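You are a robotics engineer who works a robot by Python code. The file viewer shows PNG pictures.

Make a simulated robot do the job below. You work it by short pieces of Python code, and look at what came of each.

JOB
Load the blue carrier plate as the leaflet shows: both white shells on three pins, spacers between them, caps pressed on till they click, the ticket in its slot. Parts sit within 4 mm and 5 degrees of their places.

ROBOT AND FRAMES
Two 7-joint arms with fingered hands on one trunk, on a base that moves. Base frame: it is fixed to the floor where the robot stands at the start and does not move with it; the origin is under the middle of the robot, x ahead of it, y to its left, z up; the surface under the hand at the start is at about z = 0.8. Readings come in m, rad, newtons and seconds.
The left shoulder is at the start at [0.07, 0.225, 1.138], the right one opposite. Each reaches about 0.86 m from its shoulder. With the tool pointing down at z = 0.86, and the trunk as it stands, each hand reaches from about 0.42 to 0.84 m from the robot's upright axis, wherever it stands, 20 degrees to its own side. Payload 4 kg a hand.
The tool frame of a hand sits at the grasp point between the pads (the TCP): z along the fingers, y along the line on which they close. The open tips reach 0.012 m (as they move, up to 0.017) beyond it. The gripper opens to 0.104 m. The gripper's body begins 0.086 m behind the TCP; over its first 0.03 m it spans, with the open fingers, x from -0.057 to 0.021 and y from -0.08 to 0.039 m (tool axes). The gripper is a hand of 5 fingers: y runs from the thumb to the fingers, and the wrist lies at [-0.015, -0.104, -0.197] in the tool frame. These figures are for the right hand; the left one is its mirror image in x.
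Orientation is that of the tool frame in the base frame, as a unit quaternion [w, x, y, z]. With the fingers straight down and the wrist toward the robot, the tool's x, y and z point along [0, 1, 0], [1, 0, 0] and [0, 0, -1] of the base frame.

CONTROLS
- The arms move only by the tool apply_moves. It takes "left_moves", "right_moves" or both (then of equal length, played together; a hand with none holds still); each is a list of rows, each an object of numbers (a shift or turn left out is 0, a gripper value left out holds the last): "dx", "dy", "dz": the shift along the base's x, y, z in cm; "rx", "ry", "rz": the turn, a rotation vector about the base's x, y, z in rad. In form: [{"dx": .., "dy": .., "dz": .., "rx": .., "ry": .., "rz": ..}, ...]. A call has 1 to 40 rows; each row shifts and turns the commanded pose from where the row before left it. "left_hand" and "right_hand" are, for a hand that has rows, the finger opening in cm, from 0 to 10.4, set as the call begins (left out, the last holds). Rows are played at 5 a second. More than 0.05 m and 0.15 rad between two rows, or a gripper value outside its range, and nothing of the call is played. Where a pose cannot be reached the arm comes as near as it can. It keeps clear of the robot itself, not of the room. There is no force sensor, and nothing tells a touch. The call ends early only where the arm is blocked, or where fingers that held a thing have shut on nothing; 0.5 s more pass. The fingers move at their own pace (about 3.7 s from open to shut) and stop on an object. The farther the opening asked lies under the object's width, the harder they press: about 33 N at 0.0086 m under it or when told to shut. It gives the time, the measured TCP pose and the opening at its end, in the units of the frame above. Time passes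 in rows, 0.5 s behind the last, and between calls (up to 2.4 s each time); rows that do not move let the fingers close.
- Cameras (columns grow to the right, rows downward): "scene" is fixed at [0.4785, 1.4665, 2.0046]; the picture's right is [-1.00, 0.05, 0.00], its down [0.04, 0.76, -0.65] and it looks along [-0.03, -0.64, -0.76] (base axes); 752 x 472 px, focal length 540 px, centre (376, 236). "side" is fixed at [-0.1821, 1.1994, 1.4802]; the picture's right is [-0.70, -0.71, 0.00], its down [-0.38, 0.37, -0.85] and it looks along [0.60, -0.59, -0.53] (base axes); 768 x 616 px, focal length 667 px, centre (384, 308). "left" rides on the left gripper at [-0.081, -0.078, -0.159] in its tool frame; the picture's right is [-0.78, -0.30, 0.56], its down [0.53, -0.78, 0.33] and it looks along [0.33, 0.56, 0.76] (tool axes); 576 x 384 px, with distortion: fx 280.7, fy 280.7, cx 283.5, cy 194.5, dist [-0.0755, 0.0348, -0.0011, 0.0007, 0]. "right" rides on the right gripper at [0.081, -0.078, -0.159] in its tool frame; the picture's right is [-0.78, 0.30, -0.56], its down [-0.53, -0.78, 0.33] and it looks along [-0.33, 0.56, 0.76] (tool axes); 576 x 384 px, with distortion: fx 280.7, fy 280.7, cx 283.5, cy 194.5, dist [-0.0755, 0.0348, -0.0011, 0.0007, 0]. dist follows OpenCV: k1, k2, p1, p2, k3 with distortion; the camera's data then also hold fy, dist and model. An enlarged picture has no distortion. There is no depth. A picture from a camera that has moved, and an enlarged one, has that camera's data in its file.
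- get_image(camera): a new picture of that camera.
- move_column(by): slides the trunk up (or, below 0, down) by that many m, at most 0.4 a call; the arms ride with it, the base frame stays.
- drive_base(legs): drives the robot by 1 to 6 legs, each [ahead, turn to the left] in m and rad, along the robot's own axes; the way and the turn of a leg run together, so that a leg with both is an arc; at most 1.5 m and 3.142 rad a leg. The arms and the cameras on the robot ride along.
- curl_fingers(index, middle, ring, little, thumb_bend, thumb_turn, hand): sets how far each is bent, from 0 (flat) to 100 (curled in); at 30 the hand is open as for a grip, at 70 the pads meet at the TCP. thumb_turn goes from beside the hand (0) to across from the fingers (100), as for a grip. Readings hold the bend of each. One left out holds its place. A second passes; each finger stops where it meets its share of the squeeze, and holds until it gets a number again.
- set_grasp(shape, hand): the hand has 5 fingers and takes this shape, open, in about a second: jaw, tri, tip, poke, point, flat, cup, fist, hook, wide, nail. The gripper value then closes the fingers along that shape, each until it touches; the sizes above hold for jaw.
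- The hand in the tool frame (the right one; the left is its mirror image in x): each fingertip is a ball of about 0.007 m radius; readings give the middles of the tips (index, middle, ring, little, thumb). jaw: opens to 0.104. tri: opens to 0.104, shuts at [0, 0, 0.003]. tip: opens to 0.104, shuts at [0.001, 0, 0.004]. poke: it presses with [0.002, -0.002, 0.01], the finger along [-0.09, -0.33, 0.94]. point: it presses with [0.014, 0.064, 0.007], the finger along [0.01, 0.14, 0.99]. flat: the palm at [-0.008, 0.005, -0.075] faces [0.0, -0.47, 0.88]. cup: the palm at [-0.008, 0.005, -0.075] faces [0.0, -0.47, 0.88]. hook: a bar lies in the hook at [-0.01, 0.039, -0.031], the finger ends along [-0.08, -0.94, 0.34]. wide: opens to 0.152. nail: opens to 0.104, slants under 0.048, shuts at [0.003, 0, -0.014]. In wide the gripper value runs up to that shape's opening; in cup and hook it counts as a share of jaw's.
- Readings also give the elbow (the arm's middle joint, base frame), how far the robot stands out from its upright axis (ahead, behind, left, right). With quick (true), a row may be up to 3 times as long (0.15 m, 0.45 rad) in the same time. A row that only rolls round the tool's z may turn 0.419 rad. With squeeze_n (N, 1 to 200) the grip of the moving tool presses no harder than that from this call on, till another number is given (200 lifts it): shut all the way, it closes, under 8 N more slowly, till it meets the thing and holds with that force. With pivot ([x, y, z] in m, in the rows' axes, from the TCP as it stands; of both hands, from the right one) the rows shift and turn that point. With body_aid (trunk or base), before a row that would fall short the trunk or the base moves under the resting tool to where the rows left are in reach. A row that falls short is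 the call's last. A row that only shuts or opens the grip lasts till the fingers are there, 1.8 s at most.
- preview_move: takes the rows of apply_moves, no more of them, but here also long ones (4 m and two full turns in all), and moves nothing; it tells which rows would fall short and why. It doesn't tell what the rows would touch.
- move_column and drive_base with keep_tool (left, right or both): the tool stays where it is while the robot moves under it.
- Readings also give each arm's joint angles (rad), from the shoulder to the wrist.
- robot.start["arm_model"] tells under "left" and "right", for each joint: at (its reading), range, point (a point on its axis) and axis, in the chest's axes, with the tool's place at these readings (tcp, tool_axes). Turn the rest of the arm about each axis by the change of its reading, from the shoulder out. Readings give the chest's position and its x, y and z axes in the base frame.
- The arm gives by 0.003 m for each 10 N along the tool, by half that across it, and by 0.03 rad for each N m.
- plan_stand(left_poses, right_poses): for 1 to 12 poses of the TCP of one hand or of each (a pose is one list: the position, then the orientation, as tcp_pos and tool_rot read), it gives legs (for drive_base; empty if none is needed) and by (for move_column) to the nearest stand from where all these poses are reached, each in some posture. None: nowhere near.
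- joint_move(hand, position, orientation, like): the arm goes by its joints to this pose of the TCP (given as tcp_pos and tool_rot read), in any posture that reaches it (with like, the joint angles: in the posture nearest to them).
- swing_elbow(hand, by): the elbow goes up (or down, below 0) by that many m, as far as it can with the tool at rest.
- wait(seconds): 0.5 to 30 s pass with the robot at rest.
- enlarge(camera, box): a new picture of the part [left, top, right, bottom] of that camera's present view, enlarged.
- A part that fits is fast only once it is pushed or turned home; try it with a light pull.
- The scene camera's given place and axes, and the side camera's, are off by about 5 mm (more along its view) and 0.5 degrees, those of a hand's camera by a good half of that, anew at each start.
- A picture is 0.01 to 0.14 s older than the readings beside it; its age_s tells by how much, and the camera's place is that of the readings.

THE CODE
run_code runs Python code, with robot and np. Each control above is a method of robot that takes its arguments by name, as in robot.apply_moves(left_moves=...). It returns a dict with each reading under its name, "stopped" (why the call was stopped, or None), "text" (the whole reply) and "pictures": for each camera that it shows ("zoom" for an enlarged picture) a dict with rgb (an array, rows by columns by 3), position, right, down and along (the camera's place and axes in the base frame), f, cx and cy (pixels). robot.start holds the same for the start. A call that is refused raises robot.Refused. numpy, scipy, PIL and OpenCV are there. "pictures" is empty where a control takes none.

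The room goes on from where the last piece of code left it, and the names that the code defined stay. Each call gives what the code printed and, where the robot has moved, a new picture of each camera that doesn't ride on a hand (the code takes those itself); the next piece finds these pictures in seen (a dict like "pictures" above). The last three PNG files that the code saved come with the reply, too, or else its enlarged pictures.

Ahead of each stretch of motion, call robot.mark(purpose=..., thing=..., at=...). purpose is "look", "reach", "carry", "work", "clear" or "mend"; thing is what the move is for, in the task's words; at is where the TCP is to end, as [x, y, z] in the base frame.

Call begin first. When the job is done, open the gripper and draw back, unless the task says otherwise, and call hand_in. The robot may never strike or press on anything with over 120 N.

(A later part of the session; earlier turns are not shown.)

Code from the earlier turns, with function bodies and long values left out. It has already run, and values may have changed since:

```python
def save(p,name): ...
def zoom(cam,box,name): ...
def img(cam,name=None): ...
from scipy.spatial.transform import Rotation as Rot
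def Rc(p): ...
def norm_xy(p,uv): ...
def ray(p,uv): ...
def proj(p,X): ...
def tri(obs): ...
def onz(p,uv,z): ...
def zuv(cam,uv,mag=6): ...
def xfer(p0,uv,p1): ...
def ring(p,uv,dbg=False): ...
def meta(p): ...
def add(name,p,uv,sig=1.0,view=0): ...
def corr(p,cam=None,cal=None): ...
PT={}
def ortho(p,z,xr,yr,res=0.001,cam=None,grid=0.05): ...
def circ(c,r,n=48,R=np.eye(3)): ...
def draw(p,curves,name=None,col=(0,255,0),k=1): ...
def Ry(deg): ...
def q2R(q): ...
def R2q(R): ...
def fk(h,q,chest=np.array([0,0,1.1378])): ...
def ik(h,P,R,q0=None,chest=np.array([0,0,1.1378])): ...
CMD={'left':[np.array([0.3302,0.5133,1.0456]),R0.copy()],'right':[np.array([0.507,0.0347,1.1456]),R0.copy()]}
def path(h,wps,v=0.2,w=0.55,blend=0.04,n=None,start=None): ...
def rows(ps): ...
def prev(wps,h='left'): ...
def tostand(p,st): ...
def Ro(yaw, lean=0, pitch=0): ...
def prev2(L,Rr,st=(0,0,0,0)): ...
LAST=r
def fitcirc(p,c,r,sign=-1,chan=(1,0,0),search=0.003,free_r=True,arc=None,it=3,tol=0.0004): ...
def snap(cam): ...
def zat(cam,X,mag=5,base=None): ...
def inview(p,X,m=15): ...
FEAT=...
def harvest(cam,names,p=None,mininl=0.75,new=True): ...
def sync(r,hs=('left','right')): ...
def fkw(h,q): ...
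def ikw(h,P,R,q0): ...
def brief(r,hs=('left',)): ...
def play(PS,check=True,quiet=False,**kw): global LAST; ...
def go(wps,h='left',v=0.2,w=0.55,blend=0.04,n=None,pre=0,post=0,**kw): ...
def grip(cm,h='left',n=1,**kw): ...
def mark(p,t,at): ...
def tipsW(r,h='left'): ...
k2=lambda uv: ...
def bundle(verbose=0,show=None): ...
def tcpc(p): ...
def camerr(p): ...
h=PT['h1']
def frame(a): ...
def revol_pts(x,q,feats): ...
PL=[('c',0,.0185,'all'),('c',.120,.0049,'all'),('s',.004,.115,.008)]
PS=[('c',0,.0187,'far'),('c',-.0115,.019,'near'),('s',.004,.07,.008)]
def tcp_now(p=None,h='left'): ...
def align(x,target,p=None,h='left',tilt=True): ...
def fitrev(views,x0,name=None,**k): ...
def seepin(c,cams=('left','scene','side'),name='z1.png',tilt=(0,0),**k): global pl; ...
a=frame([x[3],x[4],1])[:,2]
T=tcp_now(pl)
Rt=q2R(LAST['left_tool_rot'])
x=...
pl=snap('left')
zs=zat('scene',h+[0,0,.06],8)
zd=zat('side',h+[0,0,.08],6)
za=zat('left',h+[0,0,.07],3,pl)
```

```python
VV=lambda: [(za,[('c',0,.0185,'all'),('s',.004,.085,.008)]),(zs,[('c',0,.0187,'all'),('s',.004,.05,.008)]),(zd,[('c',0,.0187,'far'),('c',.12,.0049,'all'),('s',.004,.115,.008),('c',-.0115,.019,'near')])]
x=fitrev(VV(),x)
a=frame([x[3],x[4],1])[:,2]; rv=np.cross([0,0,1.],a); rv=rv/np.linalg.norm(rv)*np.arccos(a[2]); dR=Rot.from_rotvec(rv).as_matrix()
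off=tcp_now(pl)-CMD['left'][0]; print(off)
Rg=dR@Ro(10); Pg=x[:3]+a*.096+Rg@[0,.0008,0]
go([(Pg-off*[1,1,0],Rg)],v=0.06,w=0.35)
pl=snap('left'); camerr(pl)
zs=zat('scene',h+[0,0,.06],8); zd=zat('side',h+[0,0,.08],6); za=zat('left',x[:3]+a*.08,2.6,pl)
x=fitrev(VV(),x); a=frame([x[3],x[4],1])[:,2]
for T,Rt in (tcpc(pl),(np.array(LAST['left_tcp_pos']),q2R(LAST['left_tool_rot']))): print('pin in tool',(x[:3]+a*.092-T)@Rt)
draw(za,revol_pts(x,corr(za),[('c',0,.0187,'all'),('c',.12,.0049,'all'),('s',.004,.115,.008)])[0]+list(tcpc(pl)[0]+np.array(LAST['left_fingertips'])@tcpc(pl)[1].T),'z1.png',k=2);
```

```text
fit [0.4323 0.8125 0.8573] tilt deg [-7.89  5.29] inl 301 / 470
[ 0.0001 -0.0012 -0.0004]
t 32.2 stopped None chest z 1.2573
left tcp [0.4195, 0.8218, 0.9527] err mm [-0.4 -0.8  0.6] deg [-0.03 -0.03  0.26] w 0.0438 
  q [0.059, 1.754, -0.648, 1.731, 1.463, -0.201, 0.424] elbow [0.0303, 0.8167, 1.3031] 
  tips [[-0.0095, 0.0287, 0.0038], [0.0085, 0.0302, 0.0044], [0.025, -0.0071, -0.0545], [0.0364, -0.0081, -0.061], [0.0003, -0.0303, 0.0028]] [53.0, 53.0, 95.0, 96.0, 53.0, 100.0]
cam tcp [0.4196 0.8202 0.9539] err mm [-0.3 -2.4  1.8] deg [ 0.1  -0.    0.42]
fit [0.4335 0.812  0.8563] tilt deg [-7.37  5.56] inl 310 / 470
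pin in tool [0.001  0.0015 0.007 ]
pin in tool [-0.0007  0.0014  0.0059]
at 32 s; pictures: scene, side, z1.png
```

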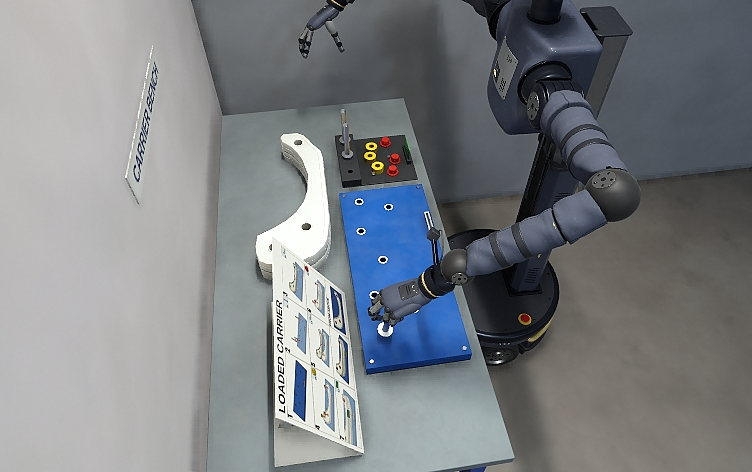

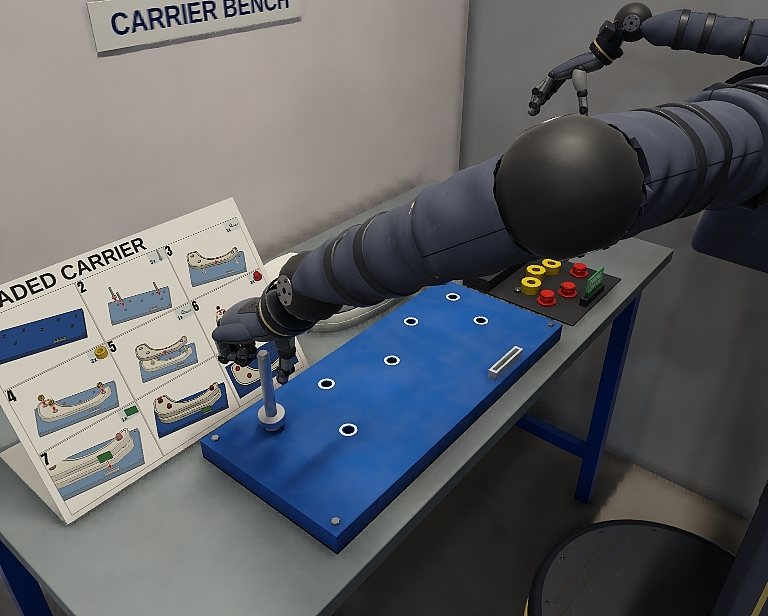

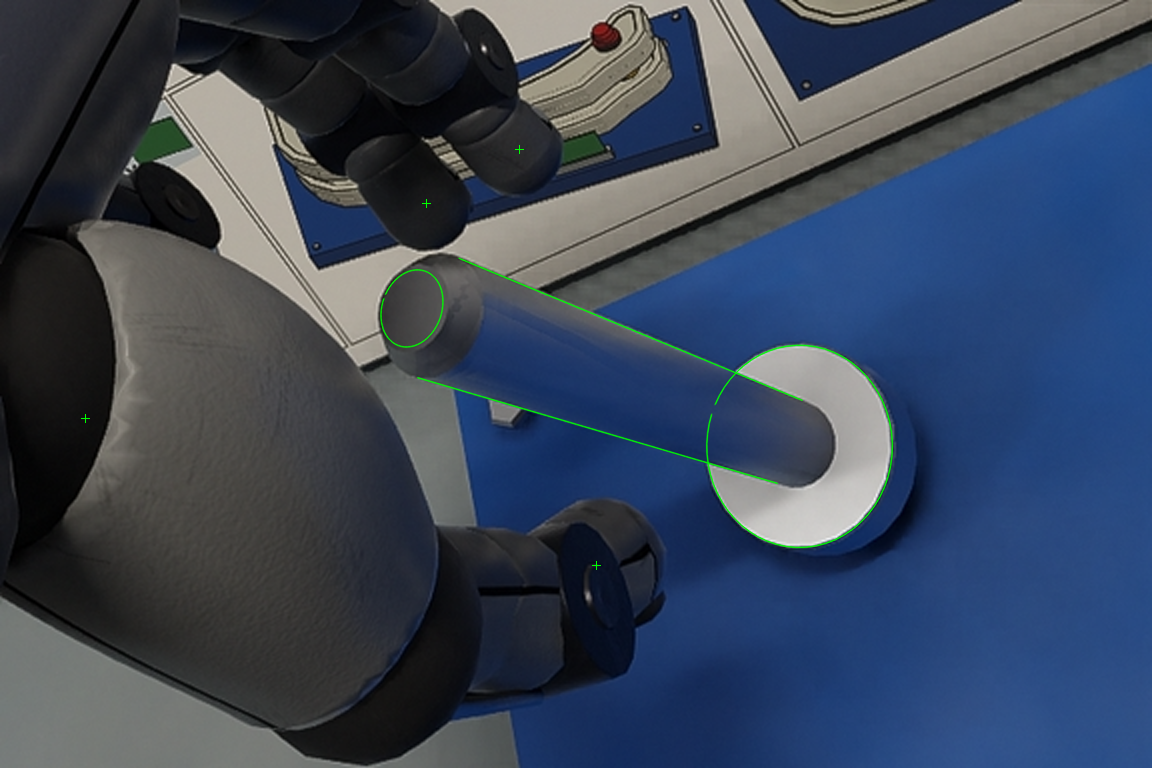

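```python
r=grip(0.5,n=1,squeeze_n=12)
def pin_in_hand(x):
    a=frame([x[3],x[4],1])[:,2]; T,Rt=tcpc(pl); s=(T+Rt@[0,0,.003]-x[:3])@a
    print('pin in tool',np.round((x[:3]+a*s-T)@Rt*1000,1),'s',round(s,4),'axis in tool',np.round(np.degrees((a@Rt)[:2]),1))
x=seepin(x[:3],tilt=x[3:]); pin_in_hand(x)
```

```text
t 33.7 stopped None chest z 1.2573
left tcp [0.4201, 0.8223, 0.951] err mm [ 0.2 -0.3 -1.1] deg [0.05 0.05 0.1 ] w 0.0091 
  q [0.059, 1.751, -0.648, 1.731, 1.461, -0.202, 0.422] elbow [0.0302, 0.8187, 1.3069] 
  tips [[-0.0079, 0.0096, 0.0038], [0.0097, 0.011, 0.0034], [0.0254, -0.007, -0.0594], [0.0357, -0.0073, -0.0657], [0.0, -0.0121, 0.0025]] [68.0, 68.0, 98.0, 99.0, 66.0, 100.0]
fit [0.4327 0.8127 0.8569] tilt deg [-6.72  6.03] inl 318 / 494
pin in tool [1.5 2.6 3.1] s 0.0937 axis in tool [0.7 1.3]
at 34 s; pictures: scene, side, z1.png
```

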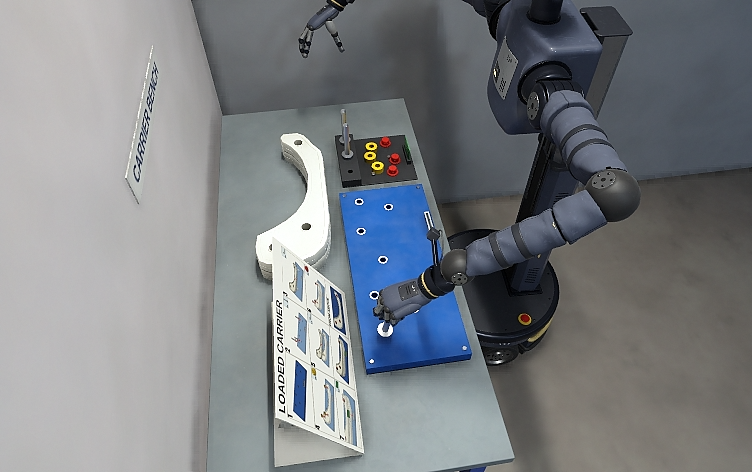

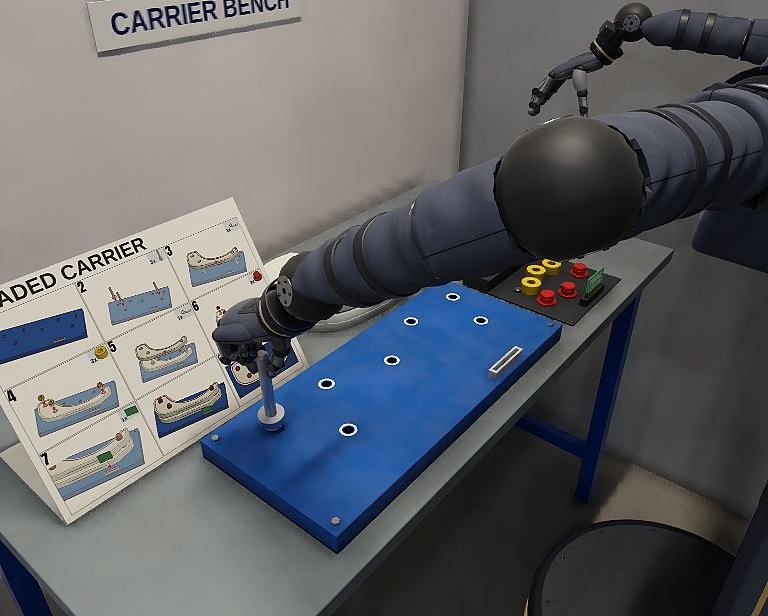

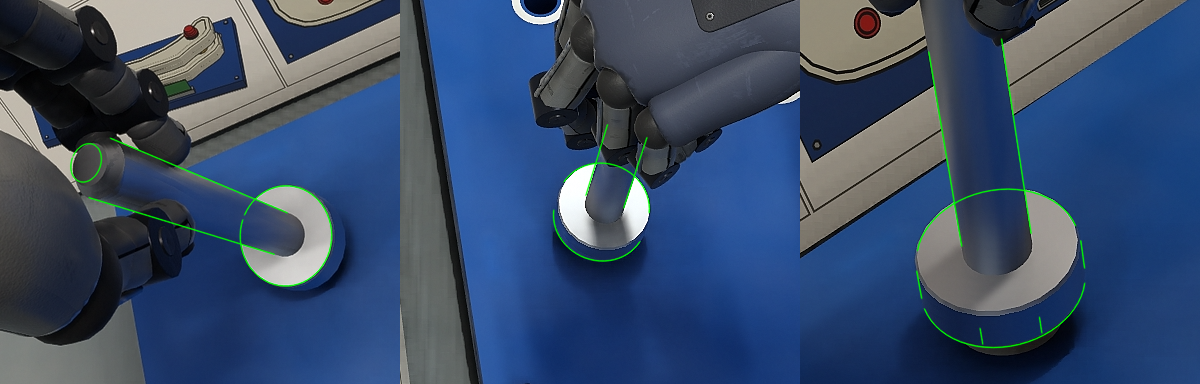

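```python
P,R=align(x,[h[0],h[1],.8575],pl)
go([(P,R)],v=0.03,w=0.15)
x=seepin([h[0],h[1],.8575]); pin_in_hand(x); print('collar-hole',(x[:3]-h)*1000)
```

```text
t 35.4 stopped None chest z 1.2573
left tcp [0.4352, 0.8084, 0.9531] err mm [ 1.  -1.4 -1. ] deg [-0.19 -0.51 -0.09] w 0.0086 
  q [0.099, 1.614, -0.482, 1.761, 1.176, -0.567, 0.548] elbow [0.0342, 0.8197, 1.2643] 
  tips [[-0.0091, 0.0099, 0.0044], [0.0084, 0.012, 0.0045], [0.0251, -0.0047, -0.0652], [0.0367, -0.0066, -0.071], [0.0, -0.0121, 0.0025]] [68.0, 67.0, 100.0, 100.0, 66.0, 100.0]
fit [0.4361 0.8092 0.8572] tilt deg [-0.27 -0.15] inl 285 / 494
pin in tool [0.8 1.8 3. ] s 0.0932 axis in tool [0.2 1.4]
collar-hole [ 0.3097 -0.7755 25.3021]
at 35 s; pictures: scene, side, z1.png
```

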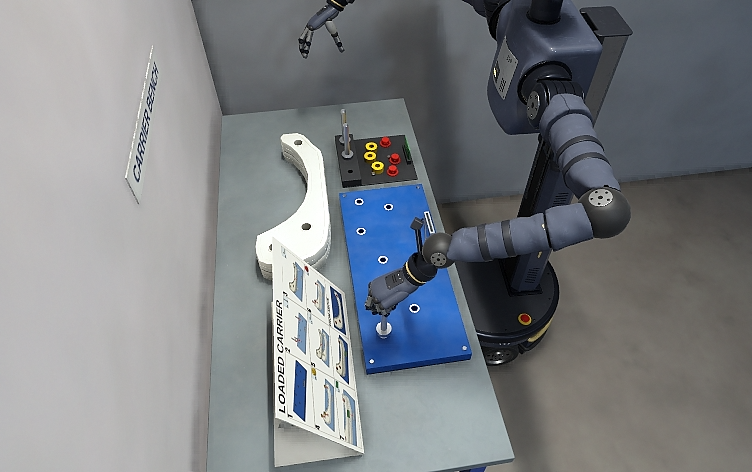

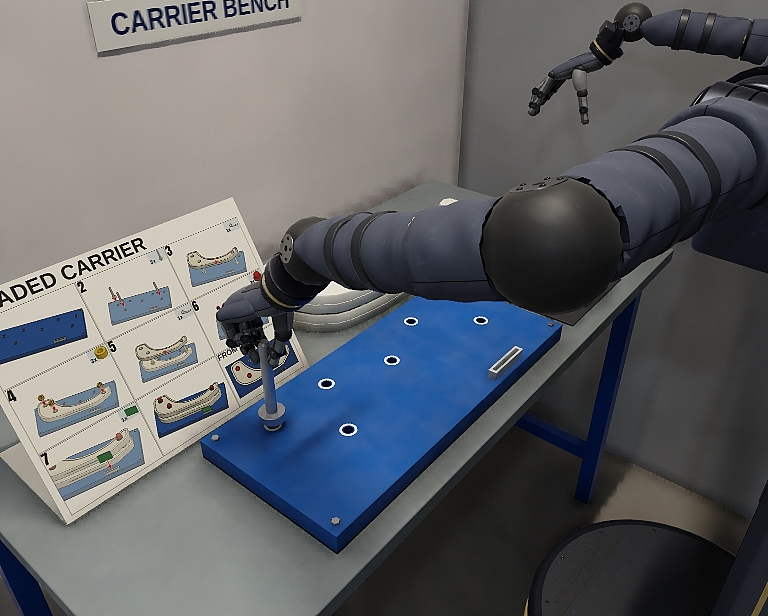

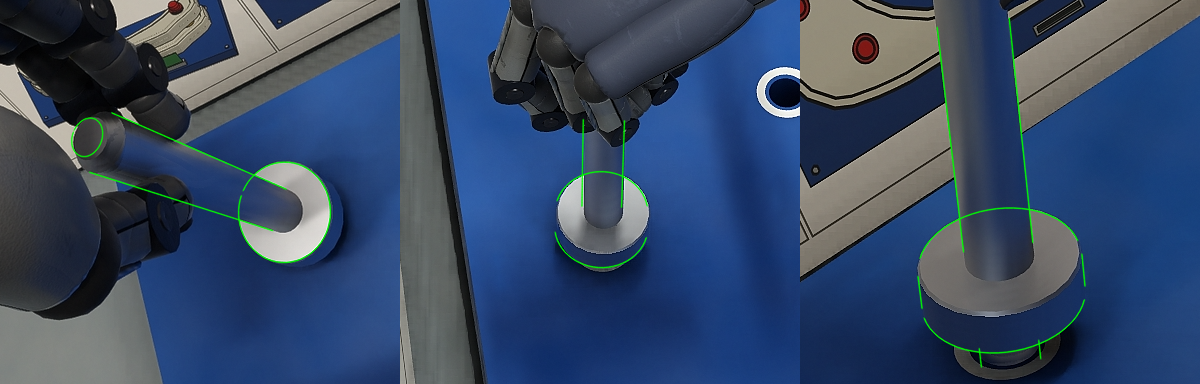

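```python
P,R=CMD['left']
go([(P+[0,.0005,-.006],R)],v=0.02)
x=seepin([h[0],h[1],.8515]); pin_in_hand(x); print('collar-hole',(x[:3]-h)*1000)
```

```text
t 36.9 stopped None chest z 1.2573
left tcp [0.4339, 0.8084, 0.9482] err mm [-0.3 -1.9  0.1] deg [-0.19 -0.51 -0.09] w 0.0086 
  q [0.096, 1.602, -0.485, 1.756, 1.162, -0.562, 0.553] elbow [0.0354, 0.8163, 1.2603] 
  tips [[-0.0091, 0.0099, 0.0044], [0.0084, 0.012, 0.0045], [0.0251, -0.0047, -0.0652], [0.0367, -0.0066, -0.071], [0.0, -0.0121, 0.0025]] [68.0, 67.0, 100.0, 100.0, 66.0, 100.0]
fit [0.4352 0.8098 0.8528] tilt deg [-0.36 -0.15] inl 335 / 494
pin in tool [0.7 1.8 3. ] s 0.0924 axis in tool [0.4 1.3]
collar-hole [-0.6204 -0.1283 20.9085]
at 37 s; pictures: scene, side, z1.png
```

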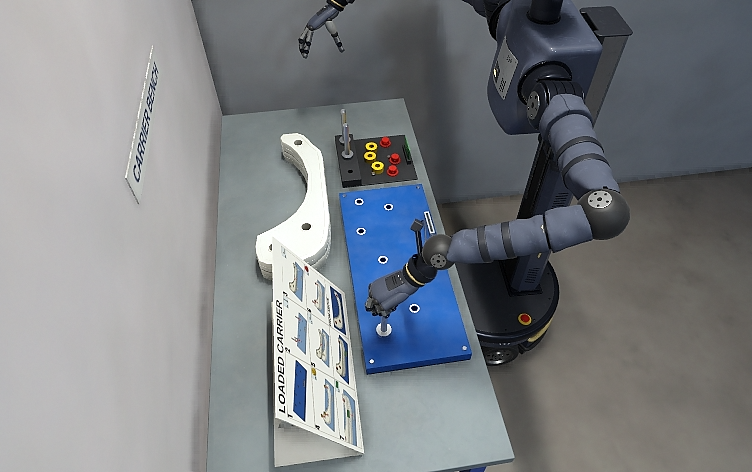

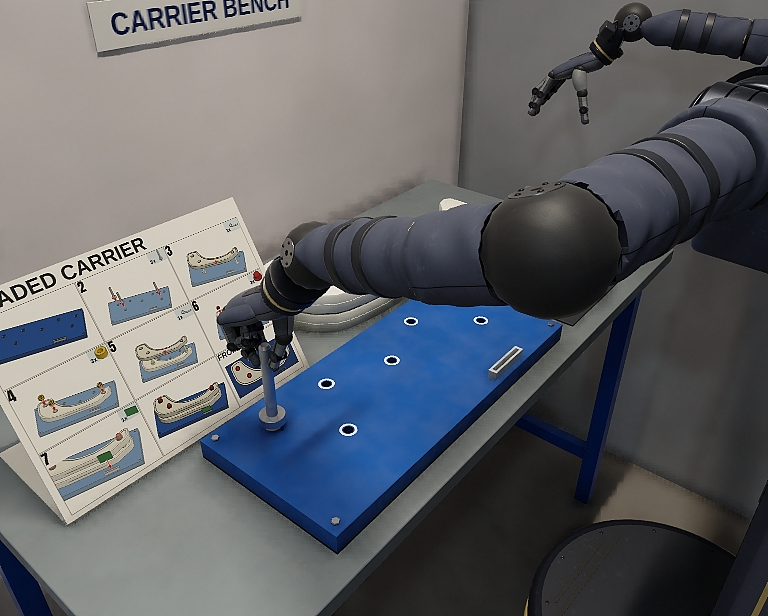

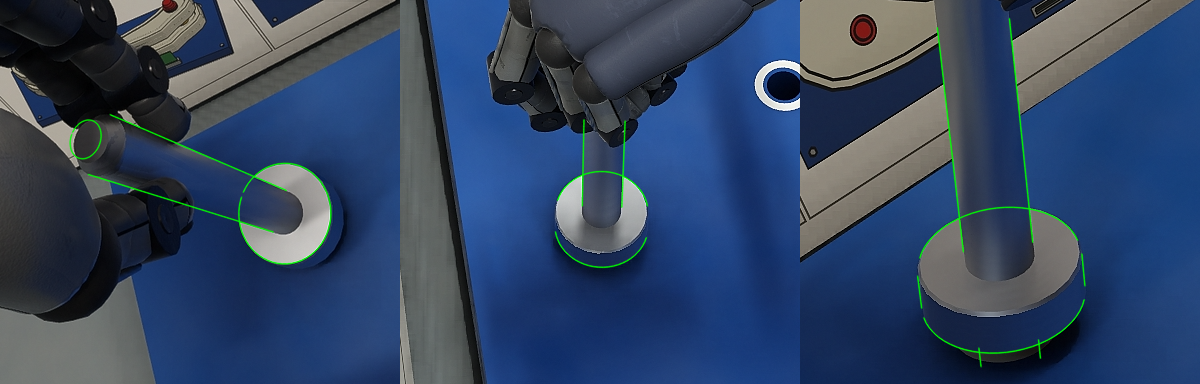

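```python
P,R=CMD['left']
go([(P+[.0005,0,-.0105],R)],v=0.02)
x=seepin([h[0],h[1],.844]); pin_in_hand(x); print('collar-hole',(x[:3]-h)*1000)
```

```text
t 38.1 stopped None chest z 1.2573
left tcp [0.4349, 0.8088, 0.938] err mm [ 0.2 -1.5  0.4] deg [-0.19 -0.51 -0.09] w 0.0075 
  q [0.094, 1.571, -0.485, 1.738, 1.138, -0.564, 0.548] elbow [0.037, 0.8213, 1.2498] 
  tips [[-0.0088, 0.0089, 0.0038], [0.0084, 0.012, 0.0045], [0.0251, -0.0047, -0.0652], [0.0367, -0.0066, -0.071], [-0.0004, -0.0127, 0.003]] [68.0, 67.0, 100.0, 100.0, 66.0, 100.0]
fit [0.4359 0.8094 0.8431] tilt deg [ 0.16 -0.18] inl 290 / 494
pin in tool [0.6 1.7 3.1] s 0.0936 axis in tool [0.1 1.8]
collar-hole [ 0.1028 -0.5234 11.1456]
at 38 s; pictures: scene, side, z1.png
```

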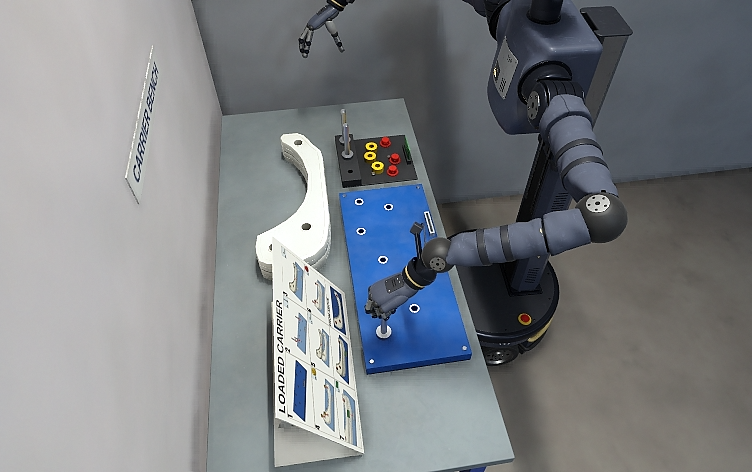

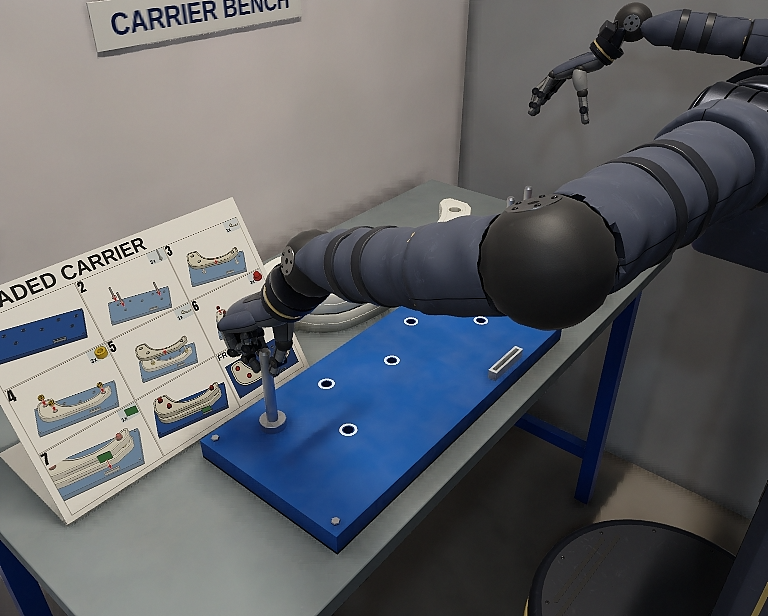

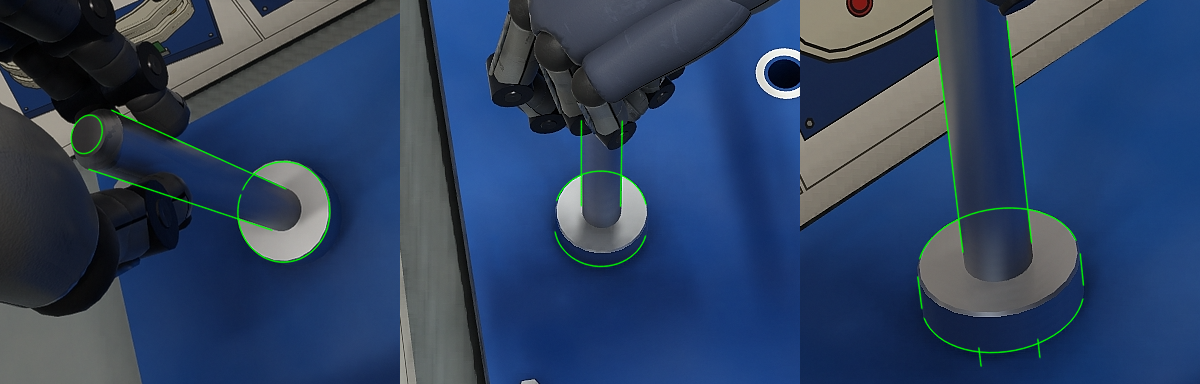

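```python
def chain(h,segs):
    ps=[tuple(CMD[h])]
    for wps,k in segs: ps=ps+path(h,wps,start=ps[-1],**k)[1:]
    return ps
P,R=CMD['left']; p=PT['p2t']
mark('clear','pin',P+[0,0,.06])
grip(3.6,quiet=True)
mark('reach','pin',[p[0],p[1],.936])
ps=chain('left',[([(P+[0,0,.075],R),((p[0],p[1],1.005),Ro(-20)),((p[0],p[1],.975),Ro(-20))],dict(v=.22,blend=.03)),([((p[0],p[1],.936),Ro(-20))],dict(v=.08))])
play({'left':ps})
pl=snap('left'); camerr(pl)
def pin_at_tray(p):
    x=fitrev([(zat('left',np.r_[p[:2],.90],2.6,pl),PL)],[p[0],p[1],.8415,0,0],prior=(.01,.01,.0005,.003,.003),name='z1.png'); pin_in_hand(x); return x
x=pin_at_tray(p)
x1=fitrev([(zat('scene',h+[0,0,.06],6),PS+[('c',.12,.0049,'all')]),(zat('side',h+[0,0,.07],5),PS+[('c',.12,.0049,'all'),('s',.07,.115,.008)])],[h[0],h[1],.8435,0,0],name='z2.png')
```

```text
t 44.7 stopped None chest z 1.2572
left tcp [0.5172, 0.1574, 0.9349] err mm [ 0.5 -1.9 -1.1] deg [-0.07  0.09  0.05] w 0.0344 
  q [0.913, -0.005, -1.164, 1.496, 0.374, -1.405, 0.829] elbow [0.3043, 0.4853, 1.0622] 
  tips [[-0.0077, 0.0252, 0.0039], [0.0076, 0.025, 0.0038], [0.0248, -0.0064, -0.0544], [0.0375, -0.0073, -0.0618], [0.0001, -0.025, 0.0026]] [56.0, 56.0, 95.0, 96.0, 57.0, 100.0]
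cam tcp [0.5168 0.1572 0.9343] err mm [ 0.1 -2.1 -1.7] deg [0.07 0.1  0.09]
fit [0.516  0.1587 0.841 ] tilt deg [-0.5  -0.18] inl 174 / 230
pin in tool [ 0.6 -1.9  3. ] s 0.0902 axis in tool [-0.3 -0.5]
fit [0.4356 0.8096 0.8429] tilt deg [-0.27  0.11] inl 279 / 404
at 45 s; pictures: scene, side, z1.png, z2.png
```

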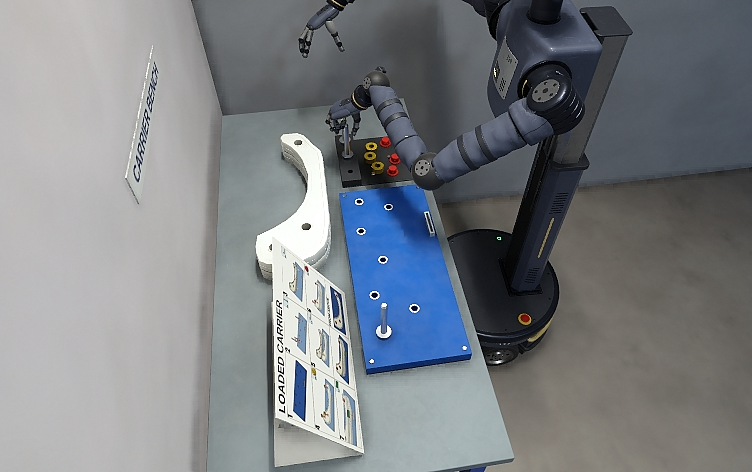

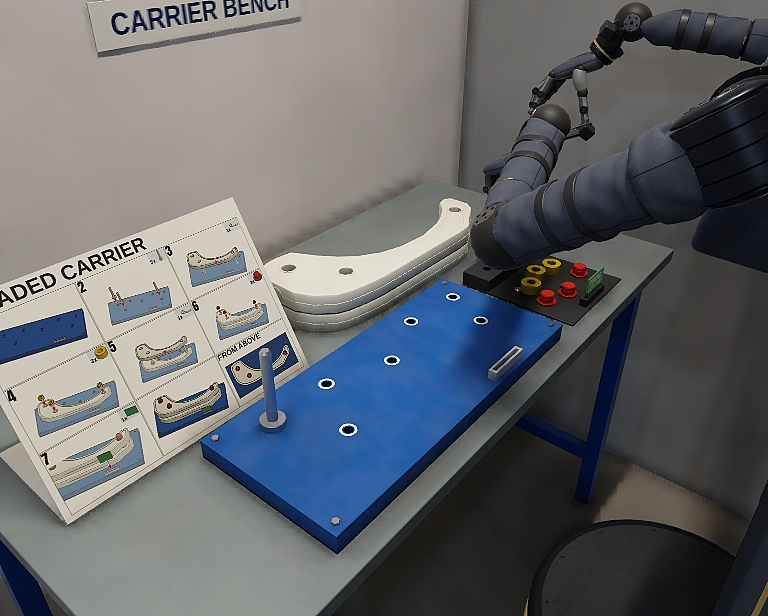

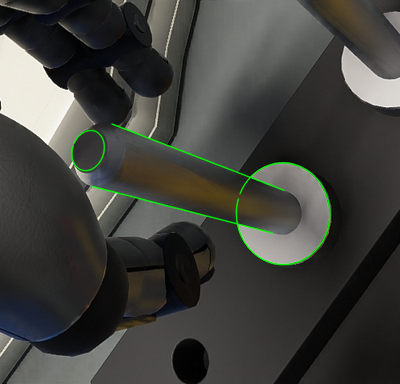

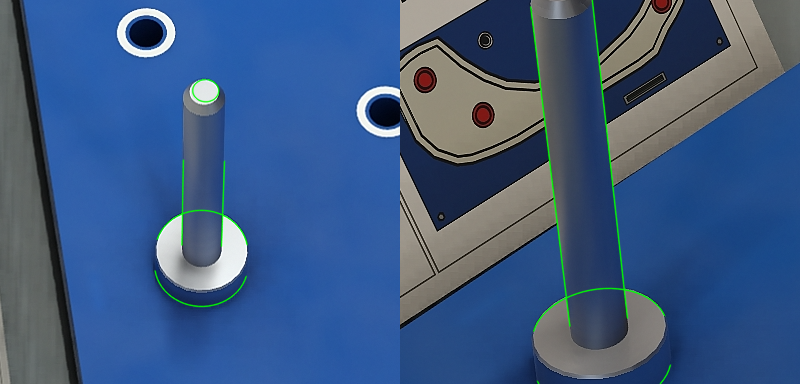

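```python
P,R=CMD['left']
go([(P+R@[0,-.0025,0],R)],n=2,left_hand=0.45,squeeze_n=13,post=5)
pl=snap('left'); x=fitrev([(zat('left',np.r_[p[:2],.90],2.6,pl),PL)],[p[0],p[1],.8415,0,0],prior=(.01,.01,.0005,.05,.05),name='z1.png'); pin_in_hand(x)
print(LAST['left_gripper_width'])
```

```text
t 46.3 stopped None chest z 1.2572
left tcp [0.5135, 0.1574, 0.9343] err mm [-0.9 -2.7 -1.7] deg [-0.07  0.09  0.05] w 0.0116 
  q [0.909, -0.003, -1.166, 1.508, 0.37, -1.414, 0.834] elbow [0.3008, 0.4844, 1.0608] 
  tips [[-0.0084, 0.0113, 0.0027], [0.0089, 0.0126, 0.0041], [0.0255, -0.0078, -0.0623], [0.036, -0.0067, -0.0683], [0.0001, -0.0121, 0.0016]] [68.0, 66.0, 100.0, 100.0, 66.0, 100.0]
fit [0.5157 0.1568 0.8415] tilt deg [ 0.16 -0.39] inl 154 / 230
pin in tool [1.4 2.3 3. ] s 0.0901 axis in tool [-0.4  0.3]
0.0116
at 46 s; pictures: scene, side, z1.png
```

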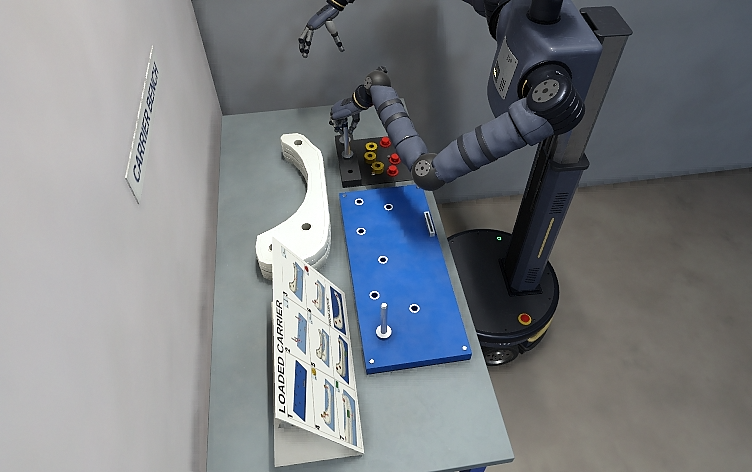

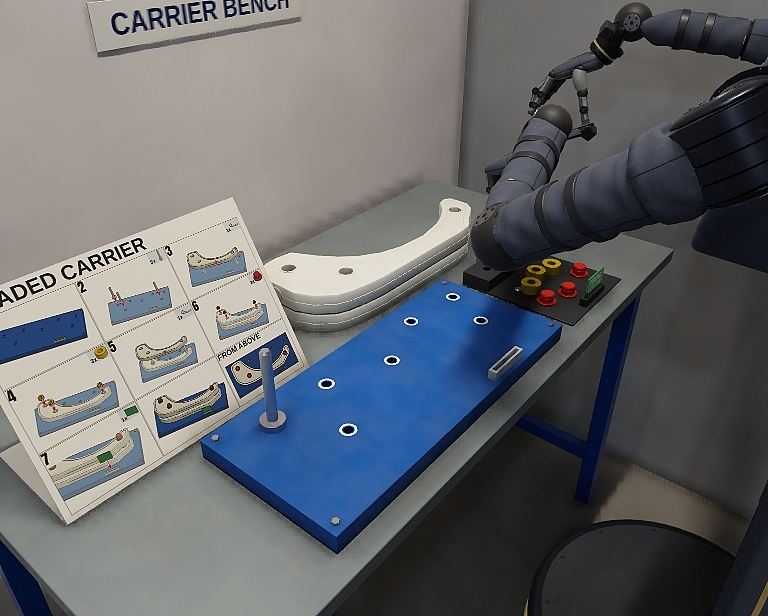

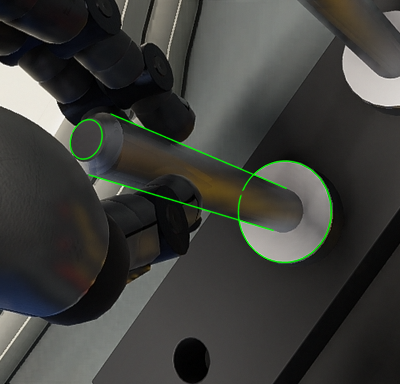

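```python
h=PT['h2']; mark('carry','pin',[h[0],h[1],.937])
P,R=CMD['left']; e=np.array([-.0015,.001,0])
up=path('left',[(P+[0,0,.036],None)],v=0.06)[:-1]
rest=path('left',[(P+[0,0,.06],None),((.47,.52,.99),Ro(-5)),((h[0],h[1],.985)+e,Ro(5)),((h[0],h[1],.968)+e,Ro(5))],v=0.2,blend=[.03,.15,.03],start=up[-1])
play({'left':up+rest[1:]})
x=seepin([h[0],h[1],.8735]); pin_in_hand(x); print('foot-hole',(x[:3]-.036*frame([x[3],x[4],1])[:,2]-h)*1000)
harvest('left',['h3','h4'],pl);
```

```text
t 51.2 stopped None chest z 1.2569
left tcp [0.3521, 0.7428, 0.9679] err mm [-0.1  1.3 -0.1] deg [-0.15 -0.17 -0.06] w 0.0117 
  q [0.321, 1.901, -0.897, 2.135, 0.918, -0.407, 0.93] elbow [0.0047, 0.8044, 1.3478] 
  tips [[-0.0081, 0.0097, 0.003], [0.0094, 0.0123, 0.0038], [0.0253, -0.0037, -0.0655], [0.0375, -0.005, -0.0706], [-0.0004, -0.0109, 0.0027]] [69.0, 66.0, 100.0, 100.0, 66.0, 100.0]
fit [0.3517 0.7443 0.8756] tilt deg [ 1.39 -0.41] inl 334 / 494
pin in tool [1.7 2.4 3. ] s 0.0899 axis in tool [-0.6  1.4]
foot-hole [-2.9007  4.1175  7.6642]
left h3 [0.4 0.7] r 12.5 inl 1.00 
left h4 [0.5 0.7] r 12.5 inl 1.00
at 51 s; pictures: scene, side, z1.png
```

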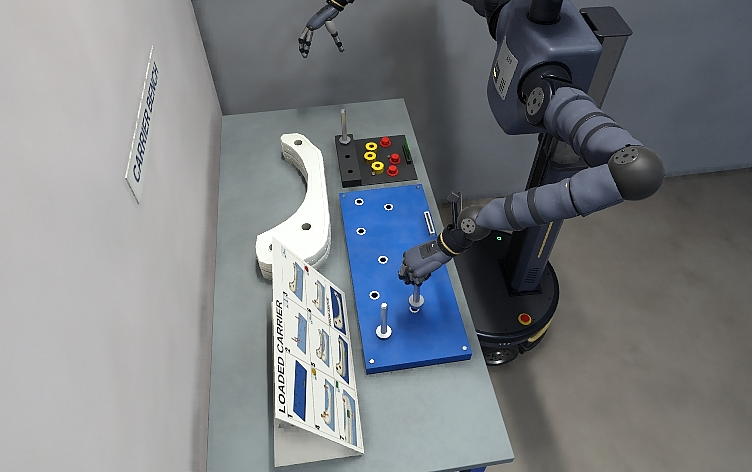

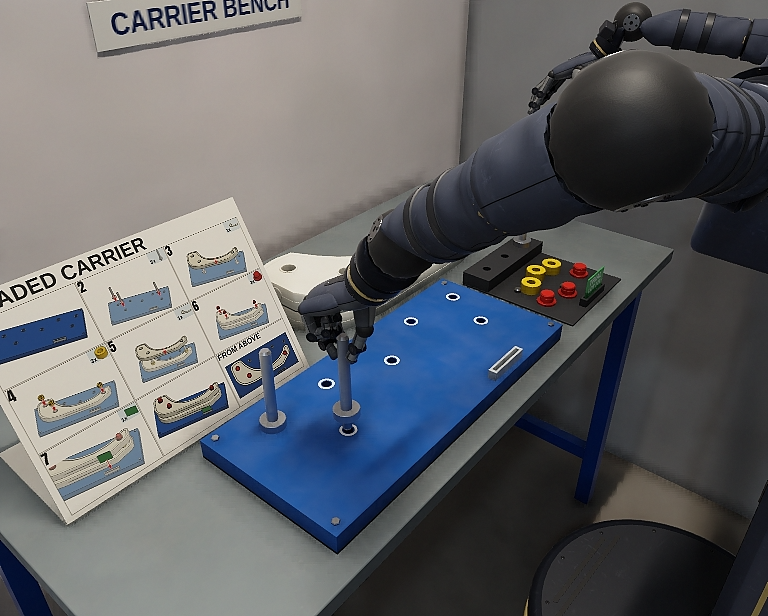

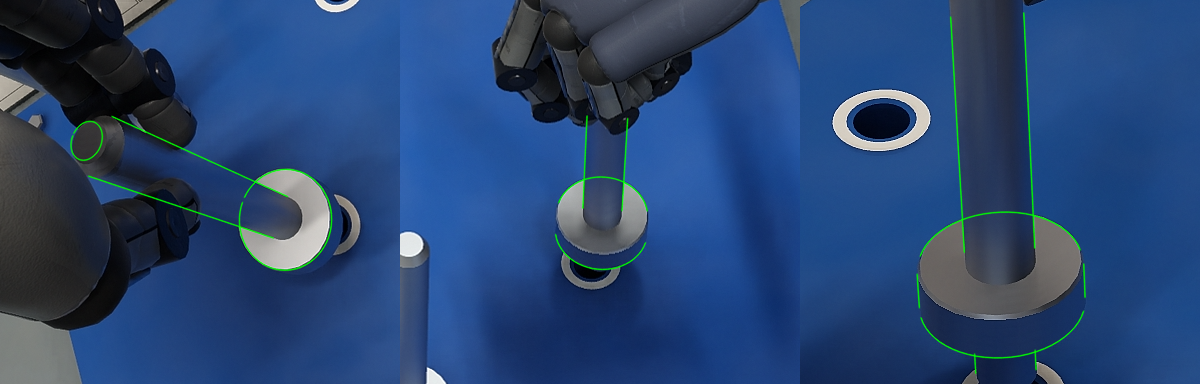

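```python
def foot(x): return (x[:3]-.036*frame([x[3],x[4],1])[:,2]-h)*1000
go([align(x,[h[0],h[1],.870],pl)],v=0.03)
x=seepin([h[0],h[1],.870]); pin_in_hand(x); print('foot-hole',foot(x))
assert np.linalg.norm(foot(x)[:2])<2 and np.abs(x[3:]).max()<.02
P,R=align(x,[h[0],h[1],.8675],pl,tilt=False)
go([(P,R),(P-[0,0,.025],R)],v=0.025,blend=0.001)
x=seepin([h[0],h[1],.8435],name='z2.png'); pin_in_hand(x); print('collar-hole',(x[:3]-h)*1000)
```

```text
t 52.0 stopped None chest z 1.2569
left tcp [0.351, 0.7368, 0.9625] err mm [-1.  -1.5  0.1] deg [-0.16 -0.26  0.1 ] w 0.0118 
  q [0.368, 1.883, -0.96, 2.142, 0.822, -0.389, 1.004] elbow [-0.0009, 0.8081, 1.3402] 
  tips [[-0.0081, 0.0097, 0.003], [0.0094, 0.0123, 0.0038], [0.0253, -0.0037, -0.0655], [0.0375, -0.005, -0.0706], [-0.0004, -0.0109, 0.0027]] [69.0, 67.0, 100.0, 100.0, 65.0, 100.0]
fit [0.3546 0.7382 0.8691] tilt deg [-0.25  0.35] inl 263 / 494
pin in tool [1.8 2.4 3. ] s 0.0899 axis in tool [-0.3  1.3]
foot-hole [ 1.0787 -2.4733  1.1562]
Traceback (most recent call last):
  File "code44", line 5, in <module>
    assert np.linalg.norm(foot(x)[:2])<2 and np.abs(x[3:]).max()<.02
           ^^^^^^^^^^^^^^^^^^^^^^^^^^^^^^^^^^^^^^^^^^^^^^^^^^^^^^^^^
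AssertionError
at 52 s; pictures: scene, side, z1.png
```

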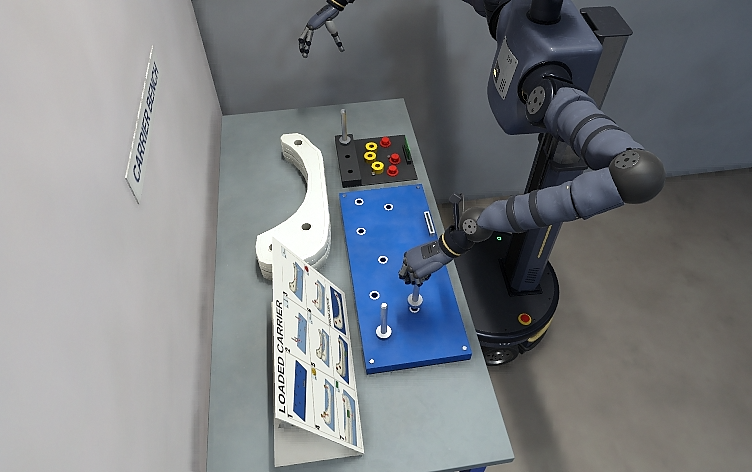

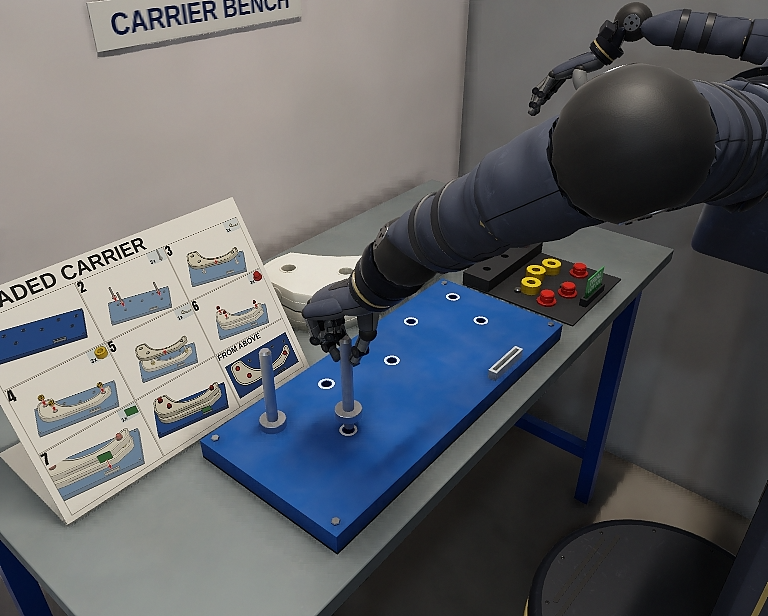

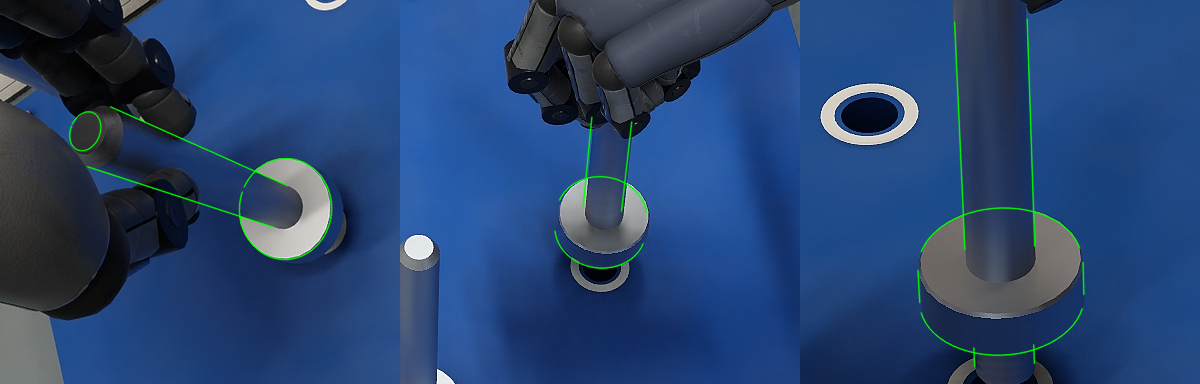

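```python
x=seepin(x[:3],cams=('scene','side')); print('foot-hole',foot(x))
x2=seepin(x[:3],name='z2.png'); print('foot-hole',foot(x2)); camerr(pl)
for n in('h3','h4'): print(n,(fitcirc(zat('left',PT[n],3,pl),PT[n],**FEAT[n])[0]-PT[n])*1000)
```

```text
fit [0.3537 0.7388 0.87  ] tilt deg [-0.12  0.55] inl 222 / 264
foot-hole [ 0.1185 -1.9929  2.1158]
fit [0.3546 0.7382 0.8691] tilt deg [-0.23  0.36] inl 258 / 494
foot-hole [ 1.0537 -2.4889  1.1809]
cam tcp [0.3519 0.7368 0.9619] err mm [-0.  -1.5 -0.5] deg [-0.12 -0.2  -0.  ]
h3 [ 0.5512 -0.5774  0.    ]
h4 [ 0.5058 -0.0828  0.    ]
at 52 s; pictures: z1.png, z2.png
```

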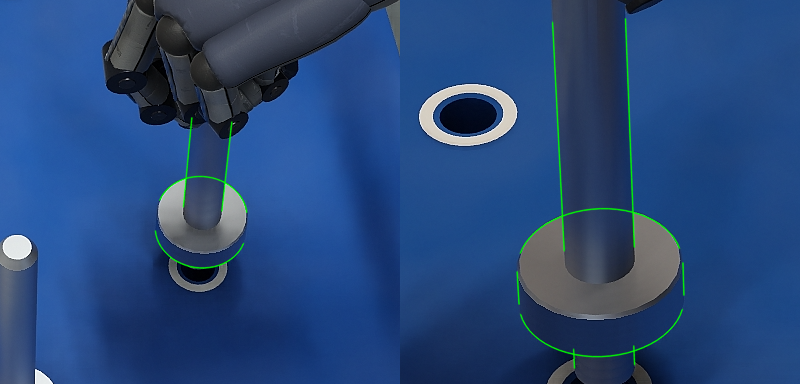

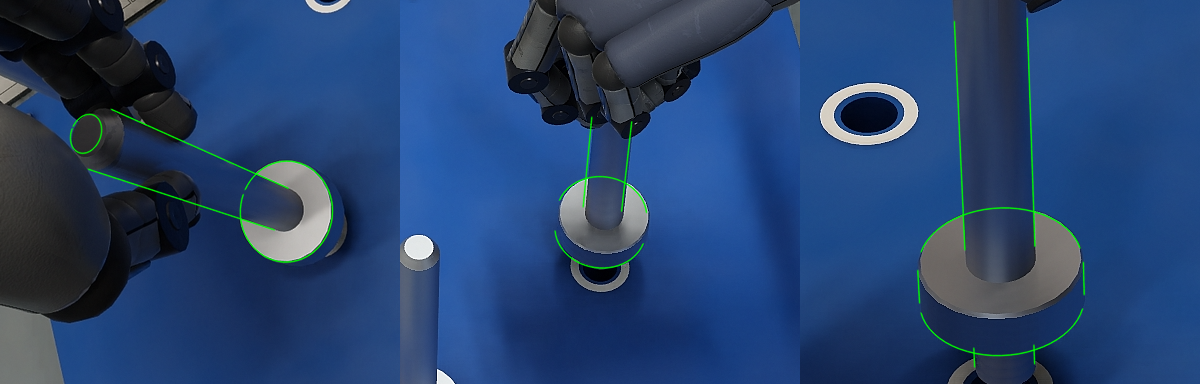

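```python
P,R=CMD['left']; P=P+[-.0002,.0016,-.001]
go([(P,R),(P-[0,0,.008],R)],v=0.02,blend=0.0005)
x=seepin([h[0],h[1],.861],cams=('scene','side')); print('foot-hole',foot(x))
assert np.linalg.norm(foot(x)[:2])<1.6 and np.abs(x[3:]).max()<.025 and x[2]<.8635
P,R=align(x,[h[0],h[1],.8422],pl,tilt=False); P[:2]=(P[:2]+CMD['left'][0][:2])/2
go([(P,R)],v=0.03)
x=seepin([h[0],h[1],.8435],cams=('scene','side'),name='z2.png'); print('collar-hole',(x[:3]-h)*1000)
```

```text
t 53.0 stopped None chest z 1.2582
left tcp [0.351, 0.7385, 0.9585] err mm [-0.8 -1.4  5.1] deg [-0.07 -0.5  -0.06] w 0.0126 
  q [0.377, 1.871, -0.977, 2.133, 0.792, -0.386, 1.019] elbow [-0.0004, 0.8108, 1.3369] 
  tips [[-0.0083, 0.009, 0.0022], [0.0094, 0.0123, 0.0038], [0.0253, -0.0037, -0.0655], [0.0375, -0.005, -0.0706], [0.0011, -0.0132, 0.0024]] [70.0, 67.0, 100.0, 100.0, 65.0, 100.0]
fit [0.353  0.7381 0.858 ] tilt deg [-0.01  1.51] inl 154 / 264
foot-hole [-0.7459 -3.366  -9.889 ]
Traceback (most recent call last):
  File "code46", line 5, in <module>
    assert np.linalg.norm(foot(x)[:2])<1.6 and np.abs(x[3:]).max()<.025 and x[2]<.8635
           ^^^^^^^^^^^^^^^^^^^^^^^^^^^^^^^^^^^^^^^^^^^^^^^^^^^^^^^^^^^^^^^^^^^^^^^^^^^
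AssertionError
at 53 s; pictures: scene, side, z1.png
```

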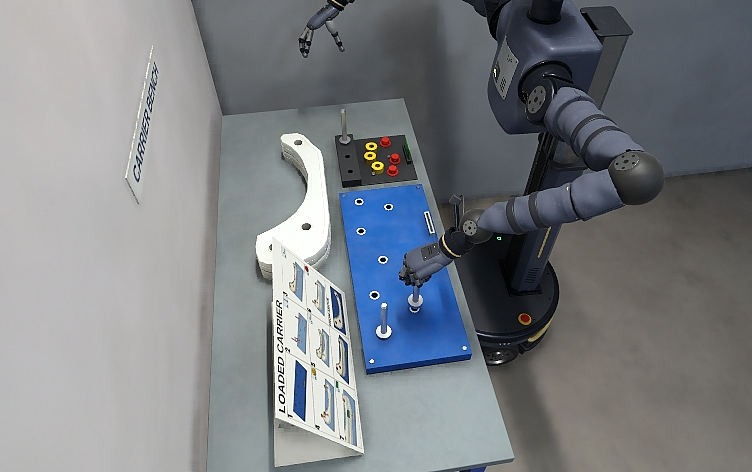

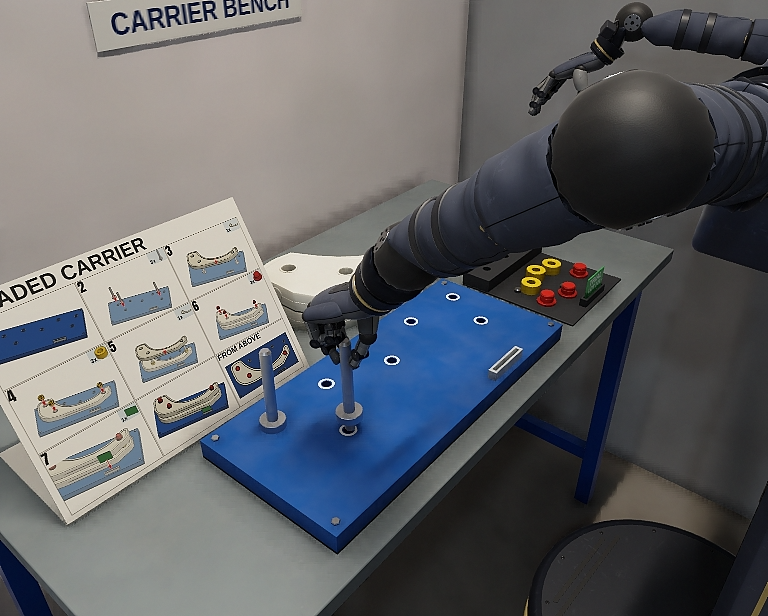

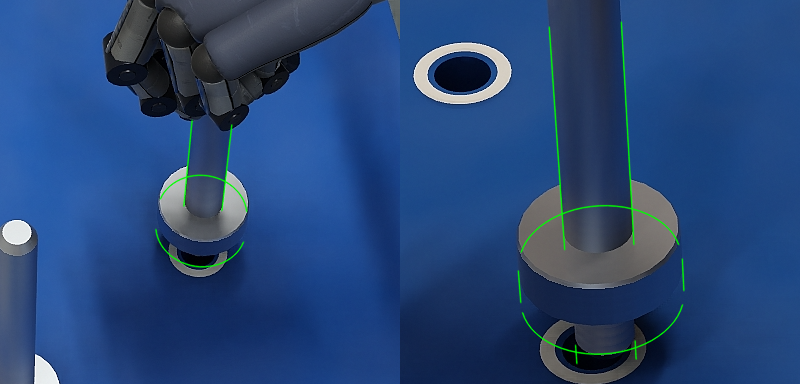

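```python
x=seepin([.353,.738,.867],cams=('scene','side'),tilt=(0,.025)); print('foot-hole',foot(x))
zd=zat('side',h+[0,0,.015],10)
draw(zd,revol_pts(x,corr(zd),[('c',-.036,.004,'near'),('c',-.033,.007,'near'),('c',-.0115,.019,'near')])[0]+[circ(h,.008)],'z2.png'); save(zd,'z3.png')
print(fitcirc(zd,h,.008,1,(0,0,1),search=.001)[:3]); z=zat('left',PT['h3'],5); print(fitcirc(z,PT['h3'],.008,1,(0,0,1),search=.0012)[:3])
```

```text
fit [0.3529 0.7383 0.867 ] tilt deg [0.11 1.49] inl 226 / 264
foot-hole [-0.8927 -3.105  -0.9003]
(array([0.3537, 0.7404, 0.8319]), np.float64(0.008992717022605703), np.float64(0.6888888888888889))
(array([0.4539, 0.6958, 0.8319]), np.float64(0.008181065351298625), np.float64(0.7))
at 53 s; pictures: z1.png, z2.png, z3.png
```

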